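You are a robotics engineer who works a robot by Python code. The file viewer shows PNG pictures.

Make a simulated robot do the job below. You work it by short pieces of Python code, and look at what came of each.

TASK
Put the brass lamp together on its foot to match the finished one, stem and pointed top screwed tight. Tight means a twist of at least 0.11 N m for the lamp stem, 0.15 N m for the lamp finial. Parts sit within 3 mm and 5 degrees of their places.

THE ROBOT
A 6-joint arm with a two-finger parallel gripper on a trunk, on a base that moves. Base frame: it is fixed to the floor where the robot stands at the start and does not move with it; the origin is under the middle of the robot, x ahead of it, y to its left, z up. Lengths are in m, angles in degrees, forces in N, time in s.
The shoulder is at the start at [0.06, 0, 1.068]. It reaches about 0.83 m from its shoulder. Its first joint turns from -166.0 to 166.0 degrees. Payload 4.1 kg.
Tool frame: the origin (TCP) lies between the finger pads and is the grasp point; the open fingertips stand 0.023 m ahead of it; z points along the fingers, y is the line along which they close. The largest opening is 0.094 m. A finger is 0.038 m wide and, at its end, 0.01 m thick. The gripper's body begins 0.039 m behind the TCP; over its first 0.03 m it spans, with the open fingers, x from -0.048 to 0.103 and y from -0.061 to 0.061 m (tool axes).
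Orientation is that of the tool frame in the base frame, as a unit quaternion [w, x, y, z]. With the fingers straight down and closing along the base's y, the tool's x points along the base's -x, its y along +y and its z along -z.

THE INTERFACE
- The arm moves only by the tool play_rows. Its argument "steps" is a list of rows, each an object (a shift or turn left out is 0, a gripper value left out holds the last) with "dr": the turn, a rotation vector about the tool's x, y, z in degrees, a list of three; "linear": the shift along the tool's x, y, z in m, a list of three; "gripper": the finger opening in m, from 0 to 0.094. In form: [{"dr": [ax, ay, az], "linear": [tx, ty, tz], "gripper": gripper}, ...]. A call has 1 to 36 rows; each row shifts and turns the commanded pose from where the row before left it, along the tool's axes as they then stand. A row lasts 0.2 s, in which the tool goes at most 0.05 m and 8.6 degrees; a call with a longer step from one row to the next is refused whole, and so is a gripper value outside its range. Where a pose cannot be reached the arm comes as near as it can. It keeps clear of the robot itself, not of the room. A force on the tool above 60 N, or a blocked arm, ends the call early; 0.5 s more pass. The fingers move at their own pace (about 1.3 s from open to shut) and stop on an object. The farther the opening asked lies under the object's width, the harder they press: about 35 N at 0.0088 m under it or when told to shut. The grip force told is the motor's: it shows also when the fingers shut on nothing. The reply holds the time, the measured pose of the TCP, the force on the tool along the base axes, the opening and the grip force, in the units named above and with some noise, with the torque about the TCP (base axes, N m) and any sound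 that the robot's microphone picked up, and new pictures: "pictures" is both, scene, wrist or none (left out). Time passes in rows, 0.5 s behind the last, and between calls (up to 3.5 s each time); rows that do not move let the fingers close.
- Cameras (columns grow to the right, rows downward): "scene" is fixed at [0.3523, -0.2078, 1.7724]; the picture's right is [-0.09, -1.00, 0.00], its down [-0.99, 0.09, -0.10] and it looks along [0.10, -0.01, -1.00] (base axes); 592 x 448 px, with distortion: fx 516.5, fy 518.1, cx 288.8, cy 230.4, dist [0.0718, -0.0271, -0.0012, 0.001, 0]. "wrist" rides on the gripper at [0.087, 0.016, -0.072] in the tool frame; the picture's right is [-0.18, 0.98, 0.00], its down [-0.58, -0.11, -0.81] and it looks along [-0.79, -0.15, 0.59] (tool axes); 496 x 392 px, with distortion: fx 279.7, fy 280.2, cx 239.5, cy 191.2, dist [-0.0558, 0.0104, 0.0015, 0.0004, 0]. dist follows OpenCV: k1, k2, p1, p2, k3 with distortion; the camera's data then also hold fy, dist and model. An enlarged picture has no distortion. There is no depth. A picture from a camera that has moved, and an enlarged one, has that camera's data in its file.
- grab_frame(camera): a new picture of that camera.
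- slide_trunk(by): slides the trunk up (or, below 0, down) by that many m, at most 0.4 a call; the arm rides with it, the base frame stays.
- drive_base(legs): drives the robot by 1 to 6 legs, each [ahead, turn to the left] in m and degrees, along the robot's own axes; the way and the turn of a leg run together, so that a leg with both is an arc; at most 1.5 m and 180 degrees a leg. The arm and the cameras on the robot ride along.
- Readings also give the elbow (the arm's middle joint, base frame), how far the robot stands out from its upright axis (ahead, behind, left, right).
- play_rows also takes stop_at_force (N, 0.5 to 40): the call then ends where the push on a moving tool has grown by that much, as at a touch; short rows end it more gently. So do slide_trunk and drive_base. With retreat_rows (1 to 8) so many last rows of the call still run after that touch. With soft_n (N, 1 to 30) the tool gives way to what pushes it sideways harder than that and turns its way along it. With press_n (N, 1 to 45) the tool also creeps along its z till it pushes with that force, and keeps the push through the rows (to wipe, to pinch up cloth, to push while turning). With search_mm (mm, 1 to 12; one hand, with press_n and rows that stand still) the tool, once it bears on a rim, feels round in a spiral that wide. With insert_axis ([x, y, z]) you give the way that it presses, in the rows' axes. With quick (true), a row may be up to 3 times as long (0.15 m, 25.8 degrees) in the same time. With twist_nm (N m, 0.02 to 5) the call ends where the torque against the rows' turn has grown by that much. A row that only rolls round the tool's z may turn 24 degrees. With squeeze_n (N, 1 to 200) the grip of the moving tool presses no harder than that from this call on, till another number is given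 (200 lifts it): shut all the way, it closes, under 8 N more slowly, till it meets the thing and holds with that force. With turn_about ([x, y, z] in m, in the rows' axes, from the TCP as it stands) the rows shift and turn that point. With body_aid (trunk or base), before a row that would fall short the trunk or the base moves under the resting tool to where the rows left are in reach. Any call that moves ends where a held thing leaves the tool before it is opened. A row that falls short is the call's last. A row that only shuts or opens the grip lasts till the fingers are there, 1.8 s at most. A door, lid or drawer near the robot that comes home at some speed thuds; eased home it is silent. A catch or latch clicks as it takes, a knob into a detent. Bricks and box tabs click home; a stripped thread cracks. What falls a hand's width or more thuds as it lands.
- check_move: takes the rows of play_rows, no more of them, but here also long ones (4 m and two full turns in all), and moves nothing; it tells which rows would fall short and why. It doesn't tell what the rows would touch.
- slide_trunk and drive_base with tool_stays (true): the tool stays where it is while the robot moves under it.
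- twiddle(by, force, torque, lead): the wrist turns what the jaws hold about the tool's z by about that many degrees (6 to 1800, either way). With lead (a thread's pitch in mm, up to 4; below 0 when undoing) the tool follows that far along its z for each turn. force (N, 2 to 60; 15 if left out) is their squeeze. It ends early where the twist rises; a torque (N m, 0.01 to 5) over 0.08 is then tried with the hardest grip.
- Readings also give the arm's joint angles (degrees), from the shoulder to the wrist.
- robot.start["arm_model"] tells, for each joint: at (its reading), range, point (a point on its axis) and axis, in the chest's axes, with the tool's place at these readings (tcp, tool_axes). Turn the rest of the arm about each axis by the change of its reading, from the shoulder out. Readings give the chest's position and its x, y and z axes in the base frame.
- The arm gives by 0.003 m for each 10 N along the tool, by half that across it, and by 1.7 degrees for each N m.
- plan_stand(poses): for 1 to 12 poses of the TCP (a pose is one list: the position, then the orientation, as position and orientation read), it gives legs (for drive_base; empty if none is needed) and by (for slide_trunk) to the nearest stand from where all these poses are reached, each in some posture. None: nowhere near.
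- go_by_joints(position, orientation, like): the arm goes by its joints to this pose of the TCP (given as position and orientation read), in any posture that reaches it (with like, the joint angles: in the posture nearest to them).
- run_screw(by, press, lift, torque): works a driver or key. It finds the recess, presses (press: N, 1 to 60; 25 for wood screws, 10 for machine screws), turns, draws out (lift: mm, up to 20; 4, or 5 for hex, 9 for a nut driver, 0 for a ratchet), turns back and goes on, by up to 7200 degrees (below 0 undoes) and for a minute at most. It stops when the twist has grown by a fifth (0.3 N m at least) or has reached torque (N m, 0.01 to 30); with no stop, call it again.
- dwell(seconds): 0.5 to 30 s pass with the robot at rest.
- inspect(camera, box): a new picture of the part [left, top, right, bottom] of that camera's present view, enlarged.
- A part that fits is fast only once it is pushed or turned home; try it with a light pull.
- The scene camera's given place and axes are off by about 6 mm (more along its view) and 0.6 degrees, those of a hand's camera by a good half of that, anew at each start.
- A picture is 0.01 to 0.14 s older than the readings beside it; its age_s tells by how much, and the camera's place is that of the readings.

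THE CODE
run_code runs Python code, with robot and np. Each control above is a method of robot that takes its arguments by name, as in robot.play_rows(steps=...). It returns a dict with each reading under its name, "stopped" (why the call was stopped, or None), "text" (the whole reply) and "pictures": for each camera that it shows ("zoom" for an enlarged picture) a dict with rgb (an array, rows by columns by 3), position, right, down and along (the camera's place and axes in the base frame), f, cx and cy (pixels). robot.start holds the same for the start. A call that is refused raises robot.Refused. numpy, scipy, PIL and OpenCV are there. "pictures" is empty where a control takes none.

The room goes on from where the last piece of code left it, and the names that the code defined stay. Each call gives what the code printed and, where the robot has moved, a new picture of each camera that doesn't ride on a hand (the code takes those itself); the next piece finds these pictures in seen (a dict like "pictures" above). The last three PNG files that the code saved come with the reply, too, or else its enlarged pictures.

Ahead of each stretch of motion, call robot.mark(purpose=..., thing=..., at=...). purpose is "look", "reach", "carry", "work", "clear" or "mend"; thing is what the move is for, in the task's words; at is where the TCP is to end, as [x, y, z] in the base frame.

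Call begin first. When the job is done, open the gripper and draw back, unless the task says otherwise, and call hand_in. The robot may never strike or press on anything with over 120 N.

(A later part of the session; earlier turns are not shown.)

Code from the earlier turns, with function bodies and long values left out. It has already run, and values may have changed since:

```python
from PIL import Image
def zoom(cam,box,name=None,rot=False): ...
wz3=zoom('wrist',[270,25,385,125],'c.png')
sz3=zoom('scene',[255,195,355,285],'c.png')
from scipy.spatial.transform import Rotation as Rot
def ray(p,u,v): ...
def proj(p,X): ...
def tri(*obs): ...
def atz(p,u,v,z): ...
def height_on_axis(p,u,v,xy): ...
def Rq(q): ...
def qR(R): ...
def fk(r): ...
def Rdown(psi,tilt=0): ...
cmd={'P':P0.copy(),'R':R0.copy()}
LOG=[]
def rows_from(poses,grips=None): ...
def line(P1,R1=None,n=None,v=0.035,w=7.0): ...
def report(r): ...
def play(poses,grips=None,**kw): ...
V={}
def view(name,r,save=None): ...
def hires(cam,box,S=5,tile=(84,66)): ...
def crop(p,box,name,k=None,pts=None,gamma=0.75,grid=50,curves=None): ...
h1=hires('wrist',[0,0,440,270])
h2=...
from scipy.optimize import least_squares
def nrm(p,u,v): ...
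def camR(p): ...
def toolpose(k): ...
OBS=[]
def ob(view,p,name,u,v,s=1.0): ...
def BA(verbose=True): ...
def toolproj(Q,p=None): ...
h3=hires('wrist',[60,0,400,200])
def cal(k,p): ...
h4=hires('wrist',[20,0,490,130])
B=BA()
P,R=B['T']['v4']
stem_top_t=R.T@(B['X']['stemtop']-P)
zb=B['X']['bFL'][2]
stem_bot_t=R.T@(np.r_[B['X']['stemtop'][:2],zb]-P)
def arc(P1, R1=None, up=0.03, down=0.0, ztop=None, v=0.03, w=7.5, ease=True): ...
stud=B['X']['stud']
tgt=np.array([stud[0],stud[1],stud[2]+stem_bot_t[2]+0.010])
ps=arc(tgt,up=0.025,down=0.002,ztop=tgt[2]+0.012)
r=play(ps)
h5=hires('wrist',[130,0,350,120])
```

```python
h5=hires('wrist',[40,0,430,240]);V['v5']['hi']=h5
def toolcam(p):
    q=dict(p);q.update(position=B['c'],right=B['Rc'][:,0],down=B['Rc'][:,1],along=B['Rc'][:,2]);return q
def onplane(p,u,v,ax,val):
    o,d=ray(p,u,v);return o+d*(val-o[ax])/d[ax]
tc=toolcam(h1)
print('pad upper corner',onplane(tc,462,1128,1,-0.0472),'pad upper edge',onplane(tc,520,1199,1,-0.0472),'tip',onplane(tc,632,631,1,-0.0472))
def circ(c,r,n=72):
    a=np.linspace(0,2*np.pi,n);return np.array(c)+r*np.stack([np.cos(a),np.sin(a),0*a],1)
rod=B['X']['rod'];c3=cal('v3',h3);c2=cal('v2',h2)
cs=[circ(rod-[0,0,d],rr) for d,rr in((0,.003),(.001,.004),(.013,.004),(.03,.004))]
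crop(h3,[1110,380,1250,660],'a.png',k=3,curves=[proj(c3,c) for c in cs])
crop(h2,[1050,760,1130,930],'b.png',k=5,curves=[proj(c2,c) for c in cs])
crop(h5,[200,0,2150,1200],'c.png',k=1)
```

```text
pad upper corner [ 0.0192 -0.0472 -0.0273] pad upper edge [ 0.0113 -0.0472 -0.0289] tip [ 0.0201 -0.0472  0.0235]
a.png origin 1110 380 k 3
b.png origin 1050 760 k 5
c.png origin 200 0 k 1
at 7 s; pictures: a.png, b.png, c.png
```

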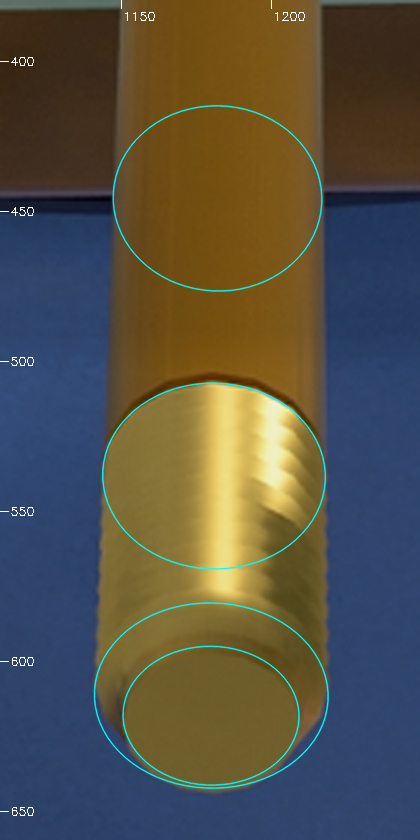

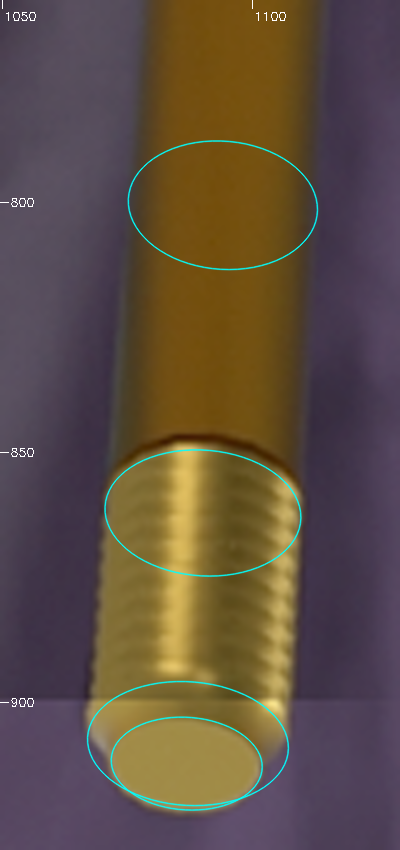

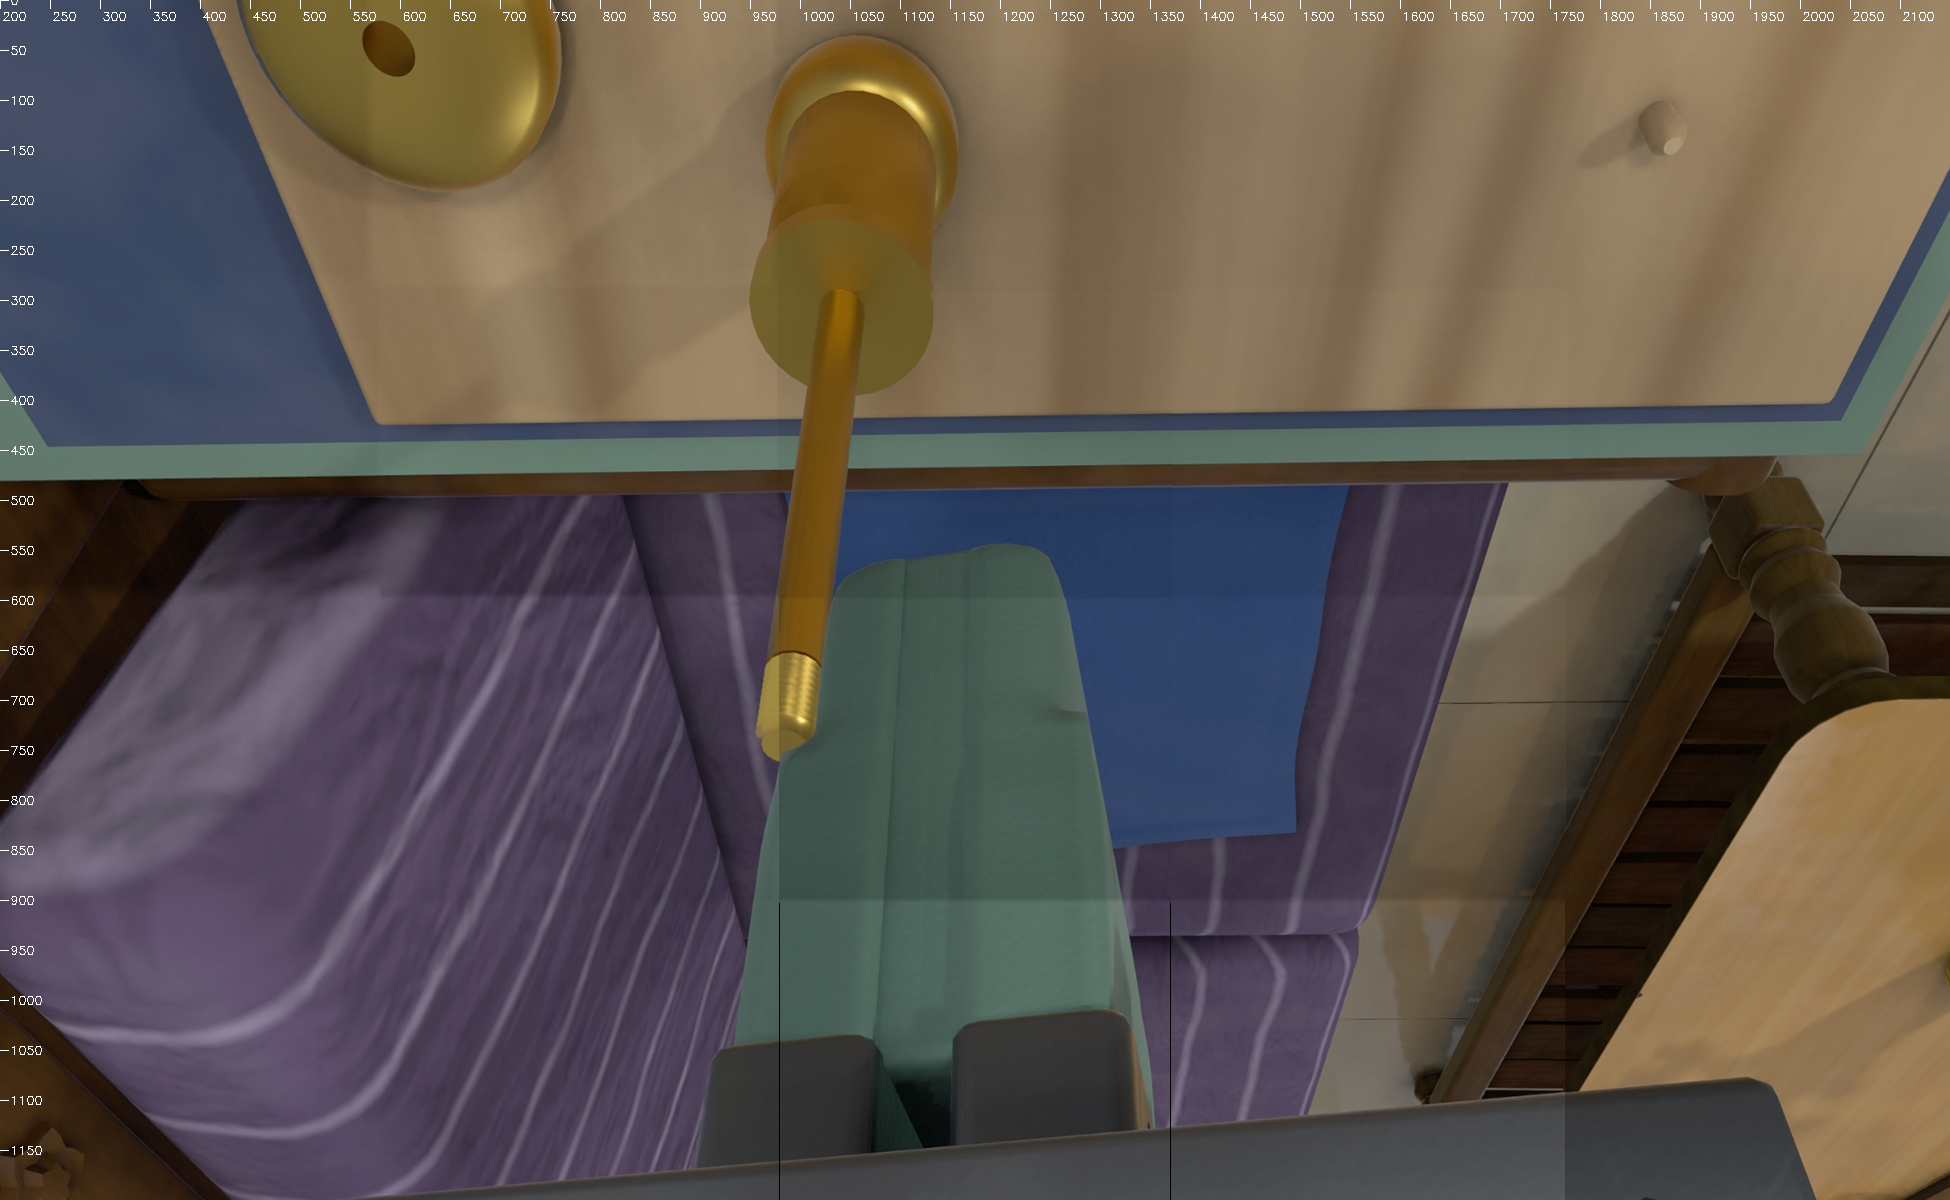

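```python
for a in [('bFL',577,425,2),('matFL',248,446.5),('pin2',1873,146),('matNL',2041.5,420),('knop',589,49)]: ob('v5',h5,*a)
B=BA(False);c5=cal('v5',h5);rod=B['X']['rod']
print(B['c'],rod,B['X']['stemtop'],'now',atz(c5,1042,308,B['X']['stemtop'][2]),atz(c5,784.5+200,745,rod[2]))
now=atz(c5,1042,308,B['X']['stemtop'][2])
TH=22;Rg=Rdown(90,TH);gp=np.array([0.0225,0,-0.020])
G=np.array([now[0],now[1],rod[2]-0.0135])-Rg@gp
print(G)
robot.mark(purpose='mend',thing='lamp stem',at=[float(x) for x in G])
ps=line(G+[0,0,0.078],Rg,n=4)
ps+=[(G+[0,0,d],Rg) for d in(0.05,0.022,0.005,0)]
r=play(ps,grips=[0.03]*len(ps))
w6=view('v6',r,'a.png')
```

```text
[ 0.0941  0.0192 -0.0751] [ 0.5981 -0.0998  0.9618] [ 0.5981 -0.0998  0.8552] now [ 0.5978 -0.1     0.8552] [ 0.5979 -0.0997  0.9618]
[ 0.5978 -0.0866  0.9213]
stopped None | t 9.2 pos [0.5992, -0.0856, 0.9233] cmd [ 0.5978 -0.0866  0.9213] fk [ 0.5985 -0.0856  0.922 ] chest [0.0003, 0.0004, 1.0693]
  rot err [ 0.1432  0.1282 -0.1901] F [-0.3, -0.1, 0.4] T [0.01, 0.03, 0.04] w 0.0297 g 0.1 q [2.1, 45.6, 0.0, 81.5, -26.9, 55.2, -76.0]
  >> joints allow a turn about the tool's z of: [240.0, -90.0]
cam in tool [ 0.0859  0.0171 -0.0744] [-0.7934 -0.1495  0.5902] [-0.1866  0.9825 -0.0021]
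at 9 s; pictures: scene, a.png
```

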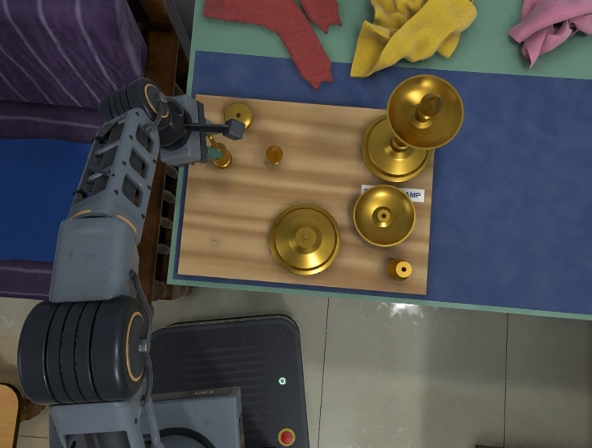

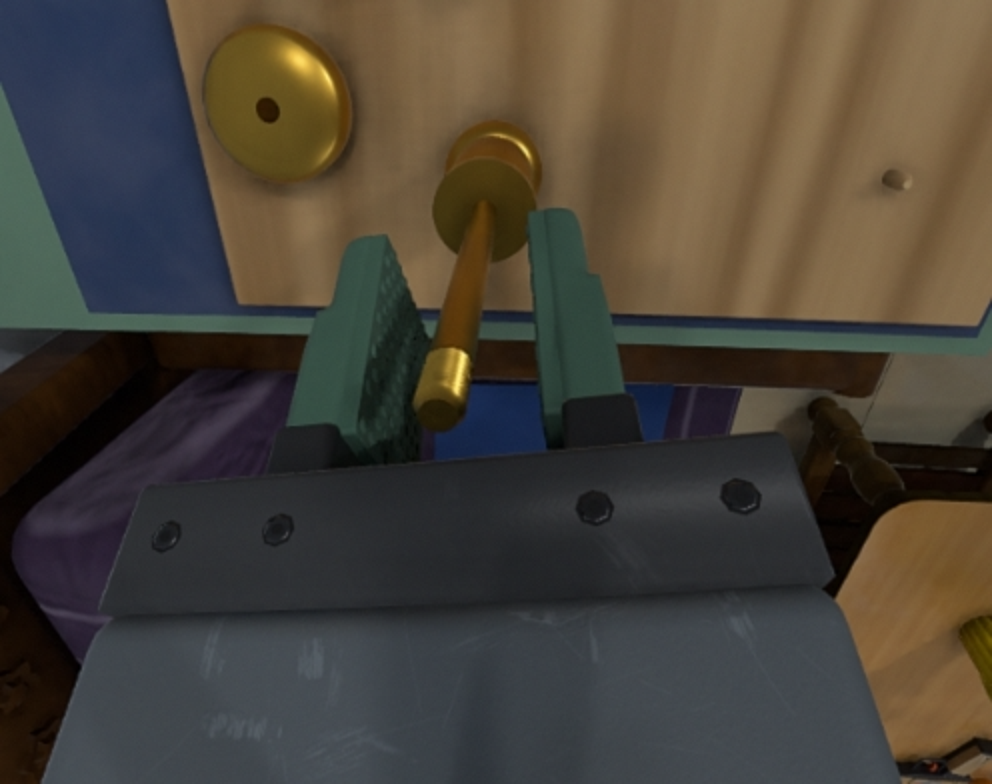

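```python
h6=hires('wrist',[30,0,496,230]);V['v6']['hi']=h6
crop(h6,[150,100,1450,1120],'a.png',k=1)
crop(h6,[2150,350,2480,900],'b.png',k=1)
print('tip in tool',onplane(toolcam(h6),1098,1034,1,0.0))
r=play([(cmd['P'],cmd['R'])],grips=[0.0])
```

```text
a.png origin 150 100 k 1
b.png origin 2150 350 k 1
tip in tool [ 0.0252  0.     -0.0288]
stopped None | t 10.1 pos [0.5987, -0.0852, 0.9232] cmd [ 0.5978 -0.0866  0.9213] fk [ 0.5979 -0.0856  0.9216] chest [0.0001, 0.0004, 1.0693]
  rot err [ 0.2228  0.2387 -0.0464] F [-0.5, 0.3, -0.1] T [0.01, 0.12, -0.04] w 0.0075 g 35.7 q [2.1, 45.7, 0.0, 81.4, -26.8, 55.5, -76.1]
  >> mean force: [-0.66, 0.21, 0.05]
  >> joints allow a turn about the tool's z of: [240.0, -90.0]
at 10 s; pictures: scene, a.png, b.png
```

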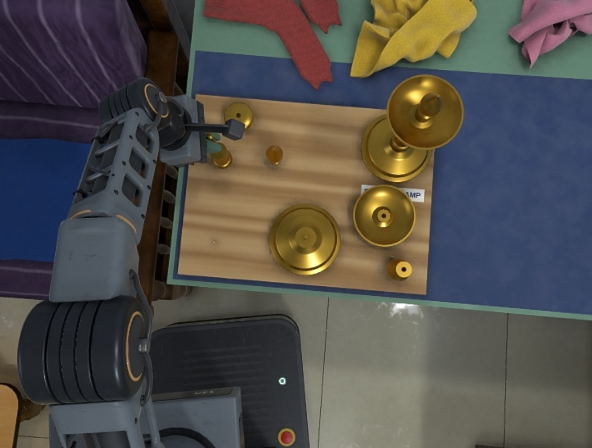

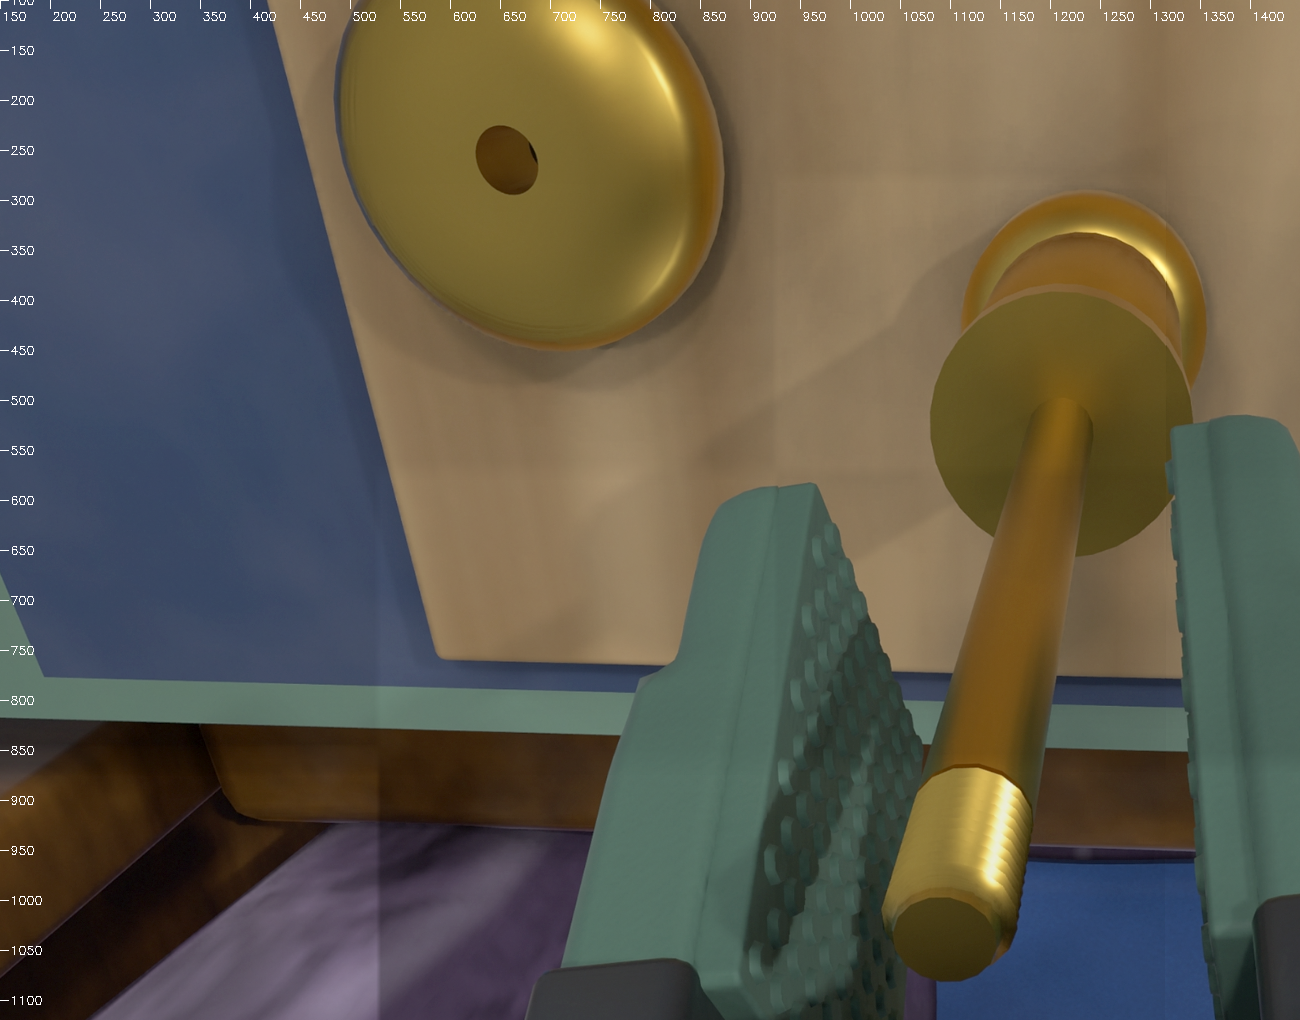

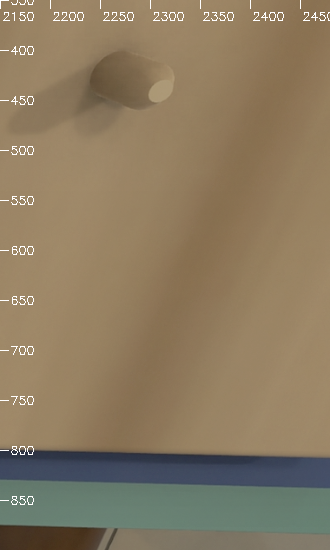

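```python
for a in [('bFL',588,759,2),('matFL',194,777),('pin2',2310.5,441),('knop',657,260),('stemtop',1212,526,2),('rod',1096,1039,4)]: ob('v6',h6,*a)
ob('v6',w6,'matNL',488.3,163,.5)
B=BA()
g0=hires('wrist',[190,40,300,230])
robot.mark(purpose='carry',thing='lamp stem',at=[0.432,-0.231,0.97])
r=play(line(cmd['P']+[0,0,0.008],n=2),stop_at_force=15)
view('v7',r);g1=hires('wrist',[190,40,300,230])
Image.fromarray(np.hstack([crop(g,[950,200,1500,1150],None,k=1) for g in(g0,g1)])).save('a.png')
```

```text
cost 40.88762431982997 99
scene [ 0.0028  0.0031 -0.0033] [-0.1231  0.0268  0.2924]
mount [ 0.0066  0.0028 -0.0037] [0.0008 0.0004 0.001 ] [ 0.1811 -0.0233 -0.108 ] [0.0613 0.0649 0.11  ]
v0 [ 0.2505 -0.3491  1.1301] [-0.     -0.     -0.0001] [-0.0057  0.012   0.0079]
v1 [ 0.374  -0.2611  1.0934] [0.     0.0001 0.0001] [-0.0045 -0.022  -0.0085]
v2 [ 0.4961 -0.1727  1.0583] [-0.0003 -0.0004 -0.0003] [-0.03    0.0401 -0.0215]
v3 [ 0.5976 -0.0985  0.9992] [ 0. -0.  0.] [0.0018 0.0112 0.0087]
v4 [ 0.5983 -0.1004  0.9379] [-0.0001 -0.      0.0004] [-0.003  -0.0385 -0.0124]
v5 [ 0.5656 -0.1282  1.0161] [0.0001 0.0001 0.    ] [ 0.0111 -0.0171 -0.0182]
v6 [ 0.5986 -0.0852  0.9225] [ 0.0003  0.0002 -0.0001] [0.0335 0.0412 0.0439]
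bFL [ 0.7309 -0.0564  0.7887] [0.0009 0.001  0.0014]
bFR [ 0.6534 -0.5187  0.7887] [0.0016 0.0014 0.0015]
dish [ 0.4629 -0.3946  0.8047] [0.001  0.0008 0.0017]
finial [ 0.5915 -0.1997  0.8631] [0.0007 0.0007 0.0013]
foottop [ 0.432  -0.2439  0.8334] [0.0006 0.0005 0.0014]
knop [ 0.6758 -0.1371  0.809 ] [0.0006 0.0008 0.0012]
lab1 [ 0.4848 -0.4755  0.7889] [0.001  0.001  0.0014]
lab2 [ 0.5081 -0.4796  0.789 ] [0.001  0.001  0.0014]
lab3 [ 0.5278 -0.3613  0.789 ] [0.0009 0.0008 0.0015]
matFL [ 0.8221 -0.0609  0.7793] [0.0012 0.001  0.0012]
matNL [0.3788 0.013  0.7792] [0.0004 0.0005 0.0012]
pin1 [ 0.3852 -0.4034  0.8005] [0.001  0.0008 0.0019]
pin2 [ 0.4403 -0.073   0.801 ] [0.0003 0.0005 0.0011]
rod [ 0.5977 -0.0996  0.9632] [0.0004 0.0007 0.001 ]
stemtop [ 0.5977 -0.0996  0.8569] [0.0004 0.0007 0.0011]
stud [ 0.432  -0.2439  0.8484] [0.0006 0.0005 0.0013]
vase [ 0.3603 -0.4126  0.8441] [0.001  0.0008 0.0018]
[[ 0.0269  0.0388 -0.0476]
 [ 0.0268  0.0213 -0.0476]
 [ 0.0191  0.0474  0.0231]]
  res v6 matNL [-0.2945 11.3991]
stopped None | t 11.0 pos [0.5988, -0.0857, 0.9305] cmd [ 0.5978 -0.0866  0.9293] fk [ 0.598  -0.0862  0.9294] chest [0.0005, 0.0004, 1.0693]
  rot err [ 0.3177 -0.0155 -0.0795] F [-0.1, 0.3, -3.4] T [0.08, 0.01, 0.0] w 0.0075 g 35.2 q [2.2, 44.8, 0.0, 81.5, -26.5, 55.9, -76.6]
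  >> joints allow a turn about the tool's z of: [240.0, -90.0]
cam in tool [ 0.0862  0.0159 -0.0741] [-0.7969 -0.1482  0.5857] [-0.1856  0.9827 -0.0039]
at 11 s; pictures: scene, a.png
```

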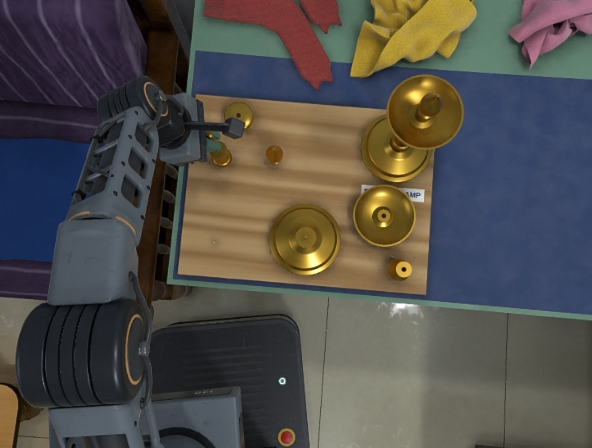

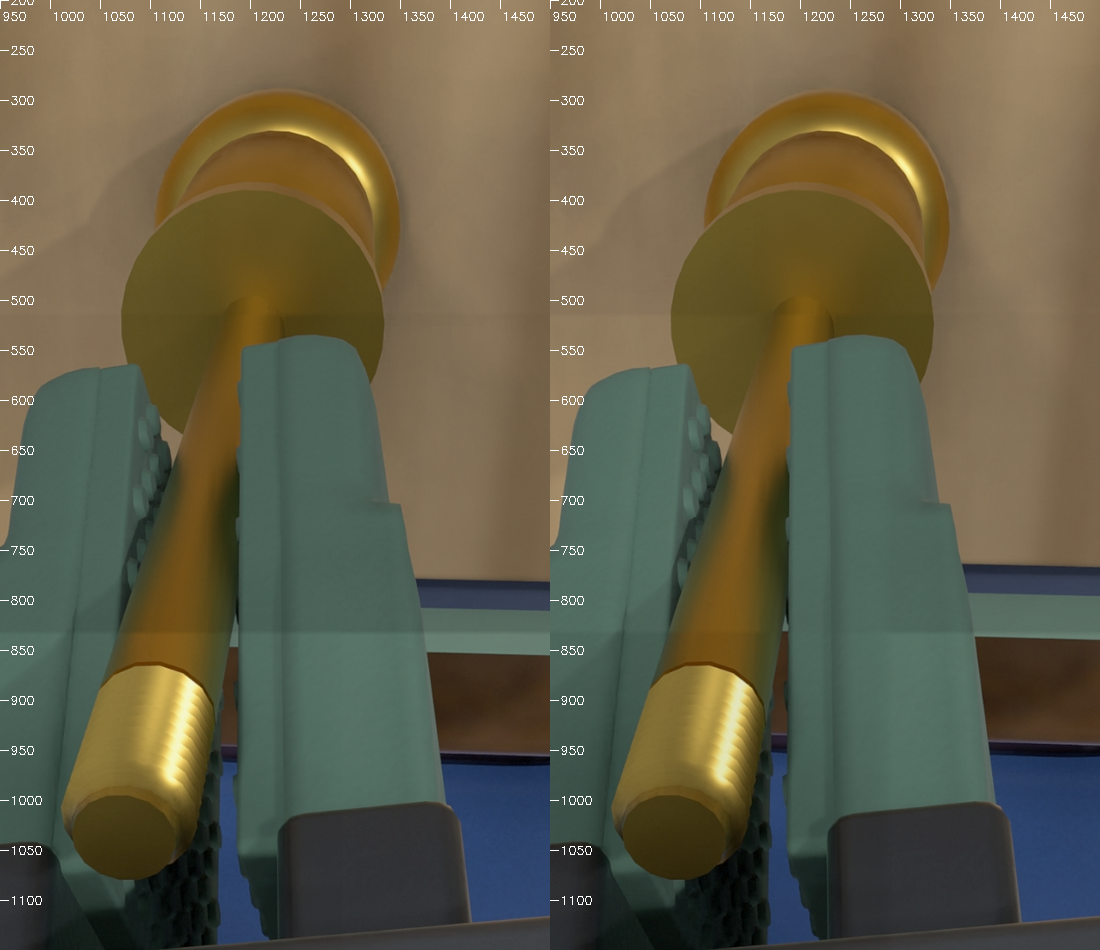

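```python
OBS[:]=[o for o in OBS if not(o[0]=='v6' and o[1]=='matNL')]
B=BA(False);X=B['X'];print({k:X[k] for k in('stud','foottop','rod','stemtop','bFL')},B['c'])
def ik(P,R,q0):
    idx=[0,1,3,4,5,6]
    def f(x):
        q=np.zeros(7);q[idx]=x;p,Rr=fk({'joint angles':q})
        return np.r_[(p+[0,0,1.068]-P)*5,Rot.from_matrix(Rr@R.T).as_rotvec()]
    s=least_squares(f,np.array(q0)[idx]);q=np.zeros(7);q[idx]=s.x;return q,s.cost
def near_on_ray(p,u,v,Q):
    o,d=ray(p,u,v);return o+d*((Q-o)@d)
P,R=B['T']['v6'];tc=toolcam(g1)
a=near_on_ray(tc,1203,525,R.T@(X['stemtop']-P));b=near_on_ray(tc,1074,1037,R.T@(X['rod']-P))
up_t=(b-a)/np.linalg.norm(b-a);bot_t=a-up_t*(X['stemtop'][2]-X['bFL'][2])
print(a,b,up_t,np.degrees(np.arctan2(up_t[0],-up_t[2])),bot_t)
def upright(R,u):
    w=R@u;ax=np.cross(w,[0,0,1]);return Rot.from_rotvec(ax).as_matrix()@R
stud=X['stud'];q=LOG[-1]['joint angles']
for psi in range(150,-211,-30):
    Rr=upright(Rdown(psi,TH),up_t);q,c=ik(stud-Rr@bot_t,Rr,q);print(psi,q.round(0),round(c,6))
```

```text
{'stud': array([ 0.432 , -0.2439,  0.8484]), 'foottop': array([ 0.432 , -0.2439,  0.8334]), 'rod': array([ 0.5977, -0.0996,  0.9632]), 'stemtop': array([ 0.5977, -0.0996,  0.8569]), 'bFL': array([ 0.7309, -0.0565,  0.7887])} [ 0.0936  0.0192 -0.076 ]
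[-0.0106 -0.      0.0664] [ 0.0288 -0.0002 -0.0325] [ 0.3703 -0.0015 -0.9289] 21.736872203198036 [-0.0359  0.0001  0.1297]
150 [  34.   13.    0.  123.    4.   22. -188.] 0.0
120 [  28.   14.    0.  121.  -25.   28. -128.] 0.0
90 [ 24.  19.   0. 114. -31.  42. -92.] 0.0
60 [ 23.  25.   0. 105. -26.  56. -67.] 0.0
30 [ 25.  31.   0.  95. -19.  68. -45.] 0.0
0 [ 28.  36.   0.  87. -10.  76. -24.] 0.0
-30 [33. 38.  0. 84. -1. 80. -2.] 0.0
-60 [37. 36.  0. 86.  8. 78. 20.] 0.0
-90 [41. 32.  0. 93. 17. 70. 41.] 0.0
-120 [ 43.  27.   0. 102.  25.  59.  62.] 0.0
-150 [ 43.  20.   0. 112.  30.  45.  86.] 0.0
-180 [ 40.  15.   0. 120.  28.  31. 118.] 0.0
-210 [ 34.  13.   0. 123.   4.  22. 172.] 0.0
at 11 s; pictures: none, as the robot has not moved
```

```python
Rs=upright(Rdown(125,TH),up_t)
tgt=stud+[0,0,0.009]-Rs@bot_t
robot.mark(purpose='carry',thing='lamp stem',at=[float(x) for x in tgt-[0,0,0.018]])
ps=arc(tgt,Rs,up=0.02,down=0.002,ztop=tgt[2]+0.012,v=0.025)
r=play(ps)
w8=view('v8',r,'a.png')
h8=hires('wrist',[130,0,360,230]);V['v8']['hi']=h8
crop(h8,[650,0,1800,1150],'b.png',k=1)
```

```text
stopped None | t 14.1 pos [0.4228, -0.2313, 0.9925] cmd [ 0.4234 -0.2319  0.9912] fk [ 0.4226 -0.2311  0.993 ] chest [0.0002, 0.0003, 1.0693]
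  rot err [-0.0617 -0.0464 -0.2015] F [0.8, 0.3, -3.2] T [0.01, 0.01, -0.03] w 0.0075 g 35.1 q [28.6, 12.4, 0.0, 121.6, -20.8, 27.8, -136.4]
  >> joints allow a turn about the tool's z of: [310.0, -30.0]
cam in tool [ 0.0862  0.0166 -0.0748] [-0.7909 -0.1504  0.5932] [-0.1882  0.9821 -0.002 ]
b.png origin 650 0 k 1
at 14 s; pictures: scene, a.png, b.png
```

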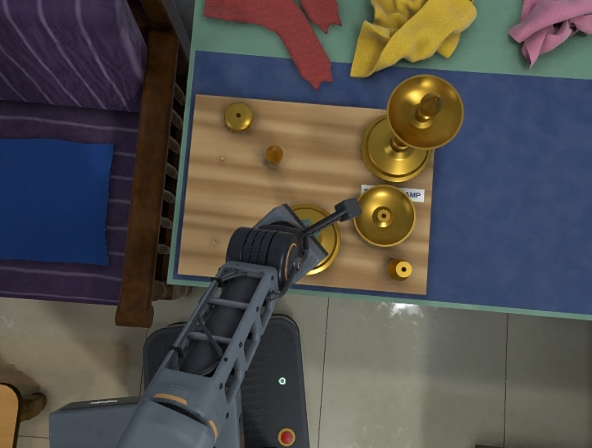

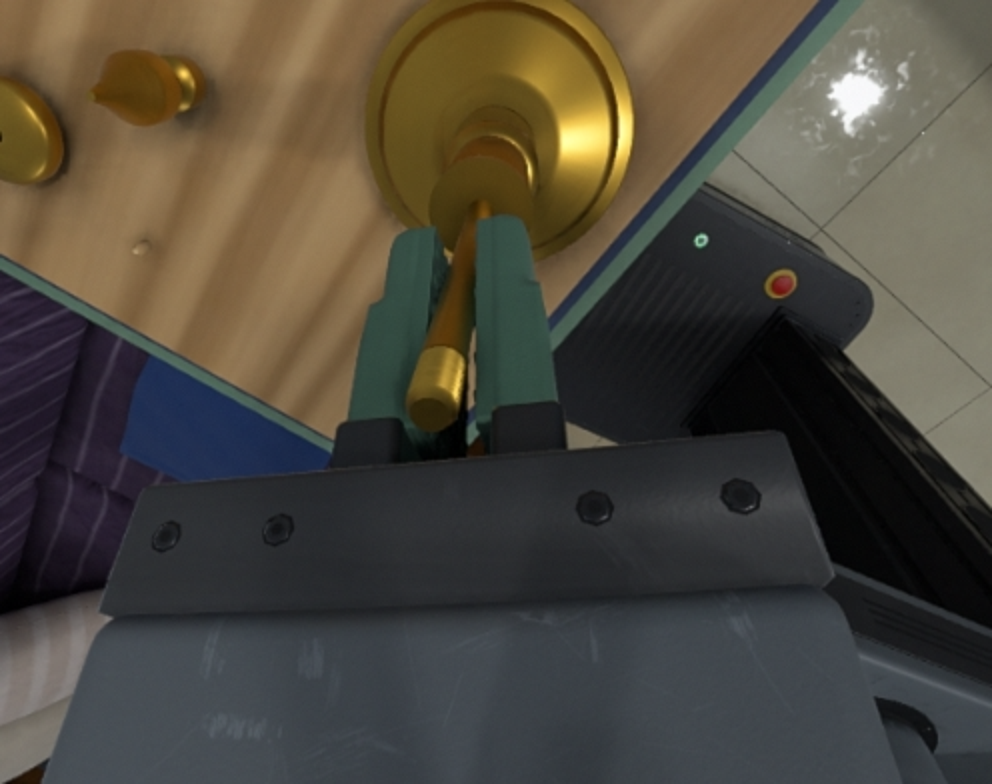

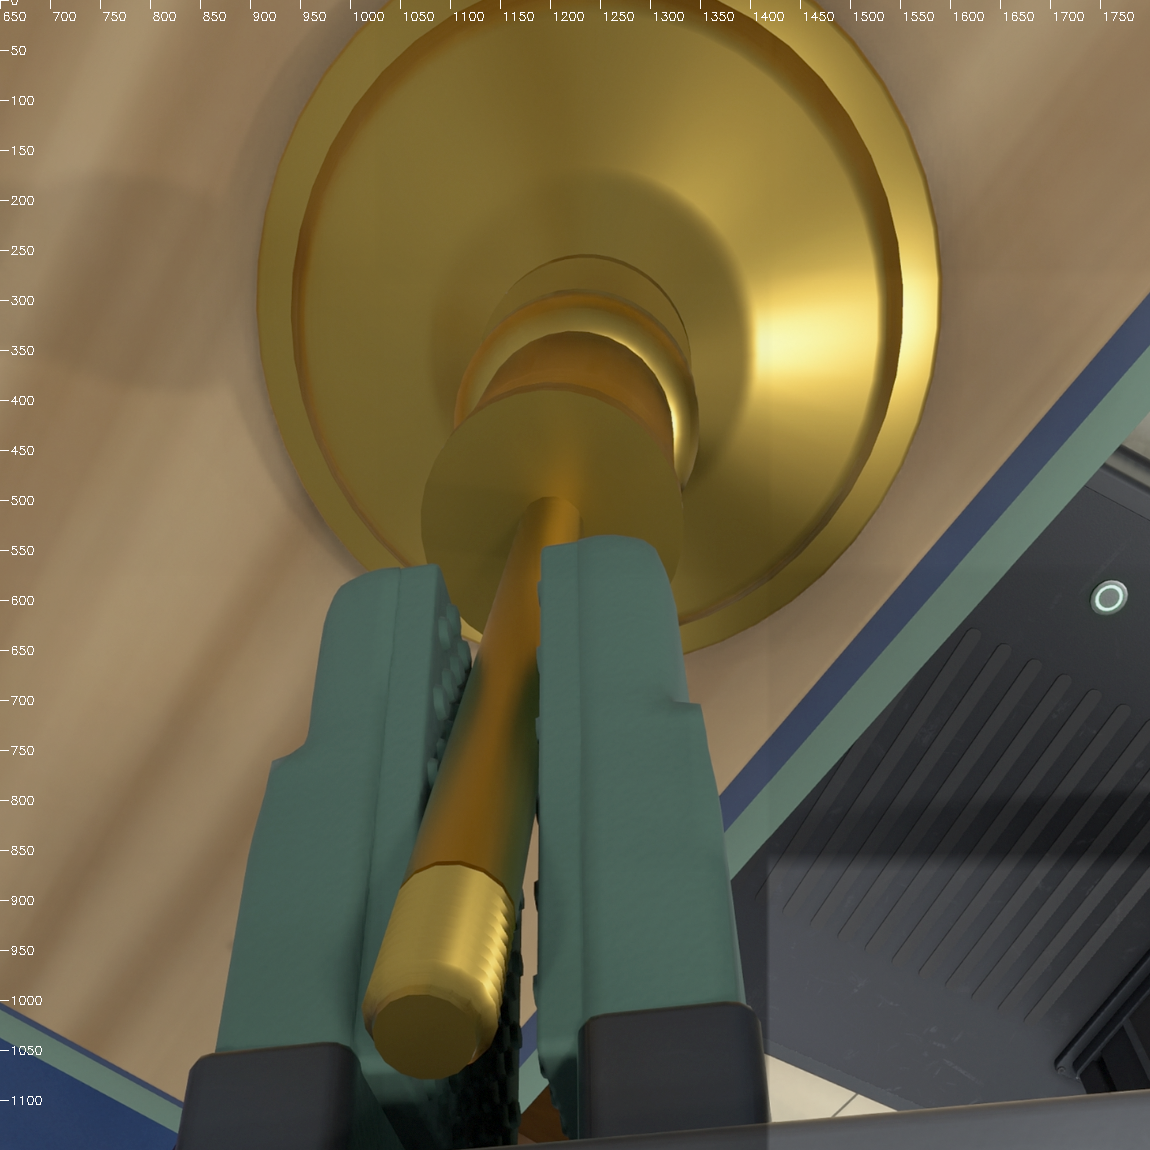

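```python
from scipy.ndimage import map_coordinates, gaussian_filter
def wcam(k,p):
    P,R=toolpose(k);q=dict(p);Rc=R@B['Rc'];q.update(position=P+R@B['c'],right=Rc[:,0],down=Rc[:,1],along=Rc[:,2]);return q
def fitcirc(p,c,r,mask=None,free='xyr',win=8,n=180,it=3):
    c=np.array(c,float);im=gaussian_filter(p['rgb'].astype(np.float32),(1,1,0))
    for k in range(it):
        uv=proj(p,circ(c,r,n))[:-1];t=np.roll(uv,-1,0)-np.roll(uv,1,0);nn=np.stack([t[:,1],-t[:,0]],1);nn/=np.linalg.norm(nn,axis=1)[:,None]
        ok=(uv[:,0]>win)&(uv[:,1]>win)
        if mask is not None: ok&=mask(uv[:,0],uv[:,1])
        w=max(2.5,win/(2**k));s=np.arange(-w,w+.01,.25);E=[]
        for a,b in zip(uv[ok],nn[ok]):
            L=a+s[:,None]*b;pr=np.stack([map_coordinates(im[...,ch],[L[:,1],L[:,0]],order=1) for ch in range(3)],1)
            g=gaussian_filter(np.linalg.norm(np.gradient(pr,axis=0),axis=1),2);E.append(L[np.argmax(g)])
        E=np.array(E);D=np.array([ray(p,*e)[1] for e in E]);o=p['position']
        def unp(x):
            d=dict(zip(free,x));return np.array([d.get('x',c[0]),d.get('y',c[1]),d.get('z',c[2])]),d.get('r',r)
        def f(x):
            cc,rr=unp(x);Q=o+D*((cc[2]-o[2])/D[:,2])[:,None];return (np.linalg.norm(Q[:,:2]-cc[:2],axis=1)-rr)*1e3
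        s_=least_squares(f,[dict(x=c[0],y=c[1],z=c[2],r=r)[a] for a in free],loss='cauchy',f_scale=.15,x_scale=1e-3)
        c,r=unp(s_.x)
    print('circle',c,round(r,5),'med err mm',np.median(np.abs(s_.fun)).round(3),len(E))
    return c,r,E
cft,rft,_=fitcirc(cal('v1',h1),X['foottop'],0.019,win=5)
c8=wcam('v8',h8);P,R=toolpose('v8')
c,rr,E=fitcirc(c8,X['foottop'],rft,mask=lambda u,v:(v<310)|((u>1300)&(v<350)),free='xy',win=12)
print('stem bottom',P+R@bot_t,'axis',R@up_t,'offset',c-(P+R@bot_t))
crop(h8,[1080,220,1380,520],'a.png',k=3,curves=[proj(c8,circ(c,rr)),proj(c8,circ(P+R@bot_t+[0,0,.0682],.016))])
off=c-(P+R@bot_t)
```

```text
circle [ 0.4326 -0.2437  0.8334] 0.01909 med err mm 0.001 179
circle [ 0.4326 -0.2439  0.8334] 0.01909 med err mm 0.04 67
stem bottom [ 0.4313 -0.2433  0.8592] axis [-0.0011  0.0016  1.    ] offset [ 0.0013 -0.0006 -0.0258]
a.png origin 1080 220 k 3
at 14 s; pictures: a.png
```

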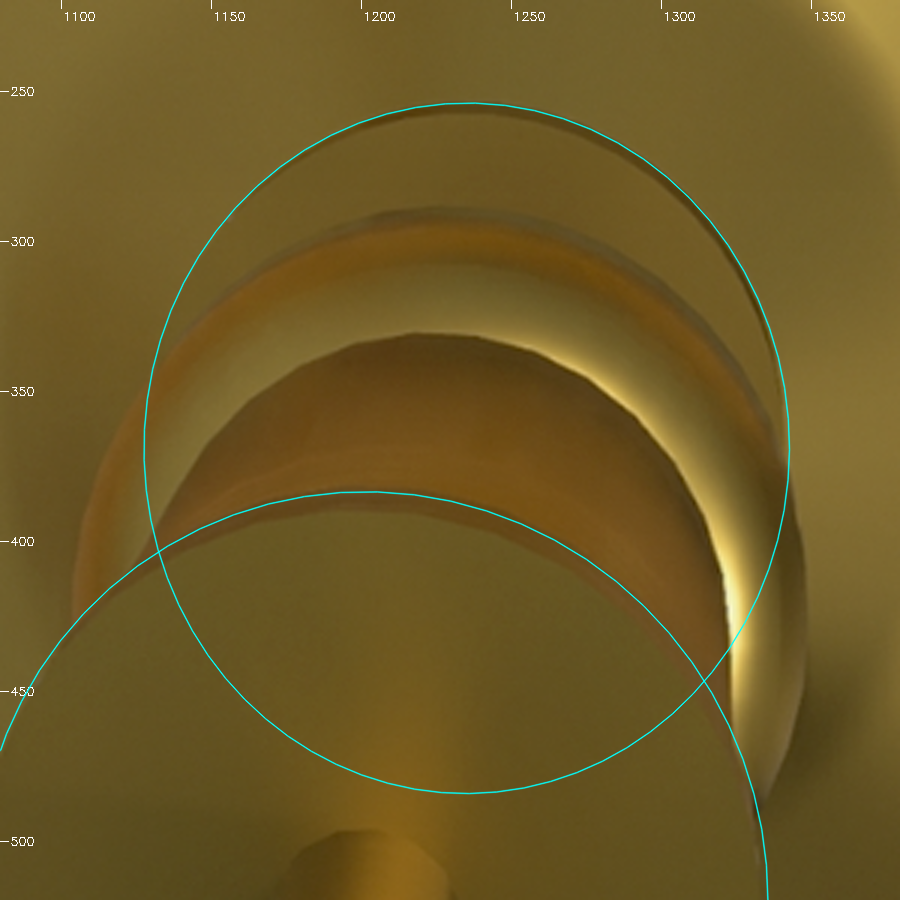

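```python
def stemstate(r):
    p,R=fk(r);p=(2*(p+[0,0,1.068])+np.array(r['position']))/3
    print('  stem bottom',p+R@bot_t,'axis',R@up_t);return p+R@bot_t
p0=cmd['P']+[0.0008,-0.0003,0]
ps=[(p0-[0,0,d],cmd['R']) for d in(0.005,0.009,0.012,0.015,0.018,0.021,0.024,0.027)]
r=play(ps,stop_at_force=5)
stemstate(r)
w9=view('v9',r,'a.png')
```

```text
stopped stopped in row 5: the force on the tool changed by as much as was asked; the commanded pose now lies on the row's line, as far along as the tool got | t 15.6 pos [0.4243, -0.2315, 0.981] cmd [ 0.4243 -0.2315  0.981 ] fk [ 0.4241 -0.2314  0.9817] chest [0.0004, 0.0002, 1.0693]
  rot err [0.0416 0.1531 0.0323] F [-0.5, -0.6, -3.1] T [0.0, 0.07, -0.01] w 0.0075 g 35.1 q [28.5, 14.0, 0.0, 121.8, -22.3, 26.2, -134.6]
  >> joints allow a turn about the tool's z of: [310.0, -30.0]
  >> stopped in row 5: the force on the tool changed by as much as was asked; the commanded pose now lies on the row's line, as far along as the tool got
  stem bottom [ 0.4328 -0.2438  0.8477] axis [-0.001   0.0023  1.    ]
cam in tool [ 0.0861  0.015  -0.073 ] [-0.7926 -0.1468  0.5918] [-0.1827  0.9833 -0.0006]
at 16 s; pictures: scene, a.png
```

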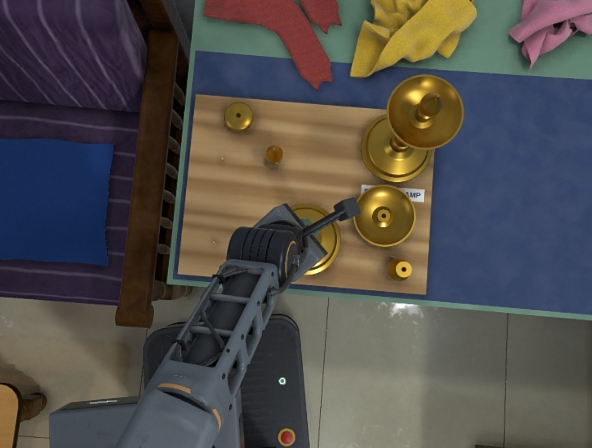

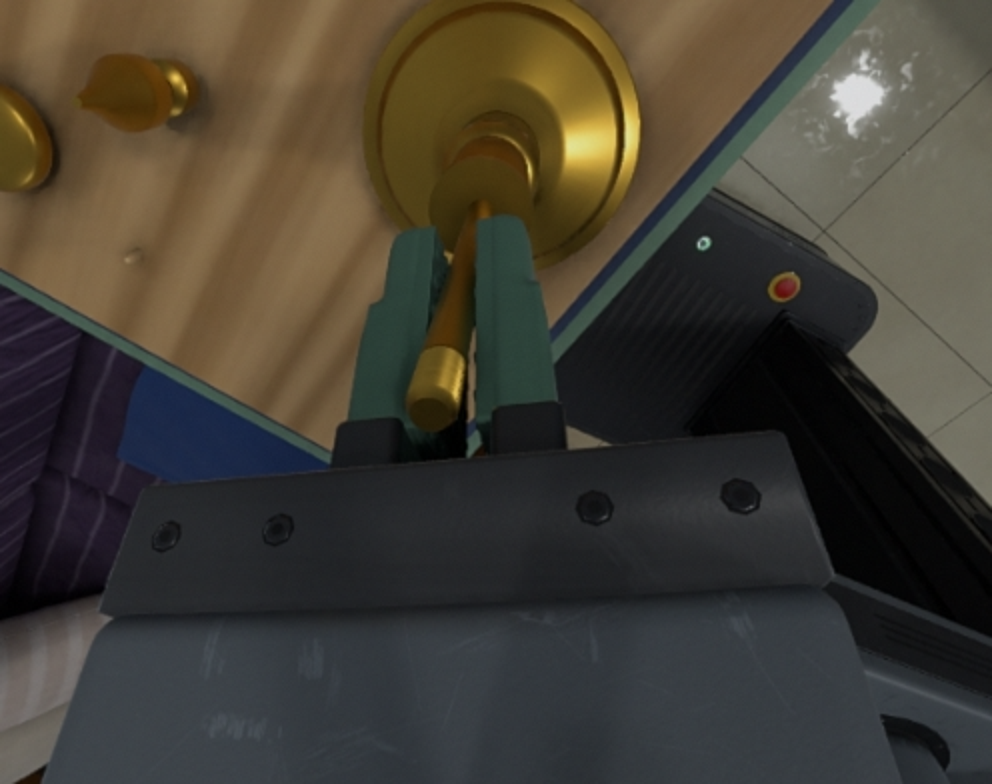

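```python
h9=hires('wrist',[170,0,335,230]);V['v9']['hi']=h9
c9=wcam('v9',h9);P,R=toolpose('v9')
# outer step of the foot as a second reference
def footring(c,P):
    return fitcirc(c,[0.4323,-0.2437,zring],0.0600,mask=lambda u,v:(v<520)&(v>15),win=12)
sc3=cal('s',sz3)
for zring in (0.797,):
    fitcirc(sc3,[0.4323,-0.2437,zring],0.060,win=5)
    fitcirc(cal('v0',wz3),[0.4323,-0.2437,zring],0.060,win=6,free='zr',mask=lambda u,v:v<190)
    footring(c8,None);cc,rr,_=footring(c9,None)
print(P+R@bot_t)
crop(h9,[850,0,1670,700],'a.png',k=1.5,curves=[proj(c9,circ(cc,rr)),proj(c9,circ(np.r_[cc[:2],.8334],.019))])
```

```text
circle [ 0.4326 -0.2439  0.797 ] 0.0601 med err mm 0.004 179
circle [ 0.4323 -0.2437  0.7998] 0.05997 med err mm 0.069 74
circle [ 0.4326 -0.243   0.797 ] 0.06073 med err mm 0.041 98
circle [ 0.4322 -0.243   0.797 ] 0.06065 med err mm 0.041 95
[ 0.4328 -0.2434  0.8477]
a.png origin 850 0 k 1.5
at 16 s; pictures: a.png
```

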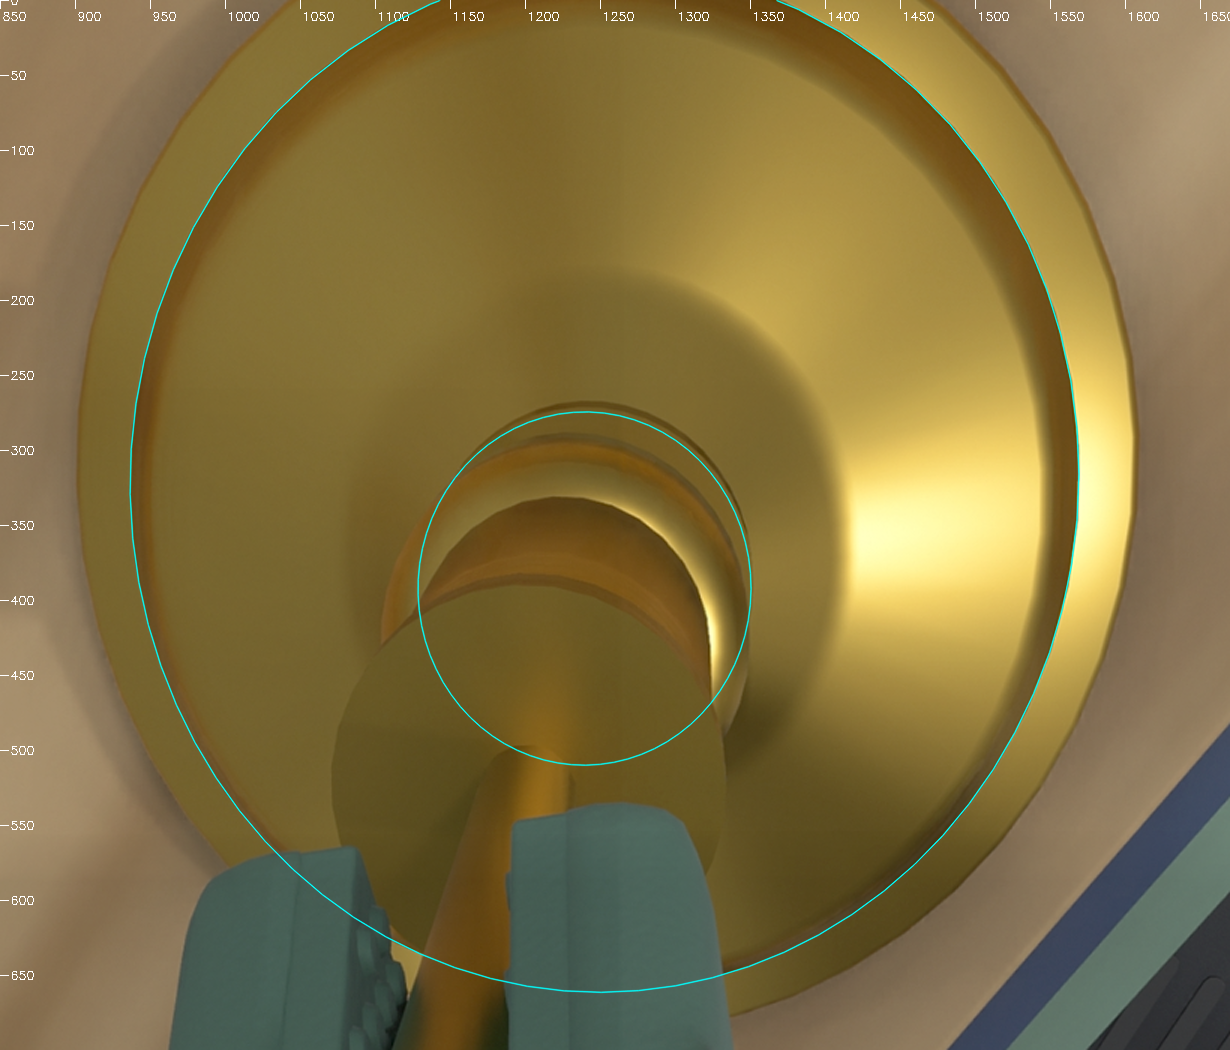

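```python
ax=[float(x) for x in -up_t]
r=play([(cmd['P'],cmd['R'])]*4,press_n=6,search_mm=2,insert_axis=ax)
stemstate(r)
view('v10',r);h10=hires('wrist',[170,0,335,230]);crop(h10,[850,0,1670,1150],'a.png',k=1);
```

```text
stopped None | t 33.8 pos [0.4226, -0.2315, 0.9736] cmd [ 0.4226 -0.2315  0.9736] fk [ 0.4239 -0.2315  0.9736] chest [0.0002, 0.0001, 1.0693]
  rot err [ 0.0228 -0.0406 -0.0272] F [2.5, -3.9, 1.9] T [0.0, 0.08, -0.02] w 0.0075 g 35.0 q [28.4, 15.0, 0.0, 122.2, -24.1, 25.0, -132.2]
  >> mean force: [0.0, -0.25, 2.05]
  >> joints allow a turn about the tool's z of: [300.0, -40.0]
  >> the tool went since the first touch: [0.0, 0.0001, 0.0]
  stem bottom [ 0.4321 -0.2443  0.8399] axis [-0.0019  0.0047  1.    ]
cam in tool [ 0.0875  0.0142 -0.0728] [-0.792  -0.1499  0.5918] [-0.1858  0.9827  0.0002]
a.png origin 850 0 k 1
at 34 s; pictures: scene, a.png
```

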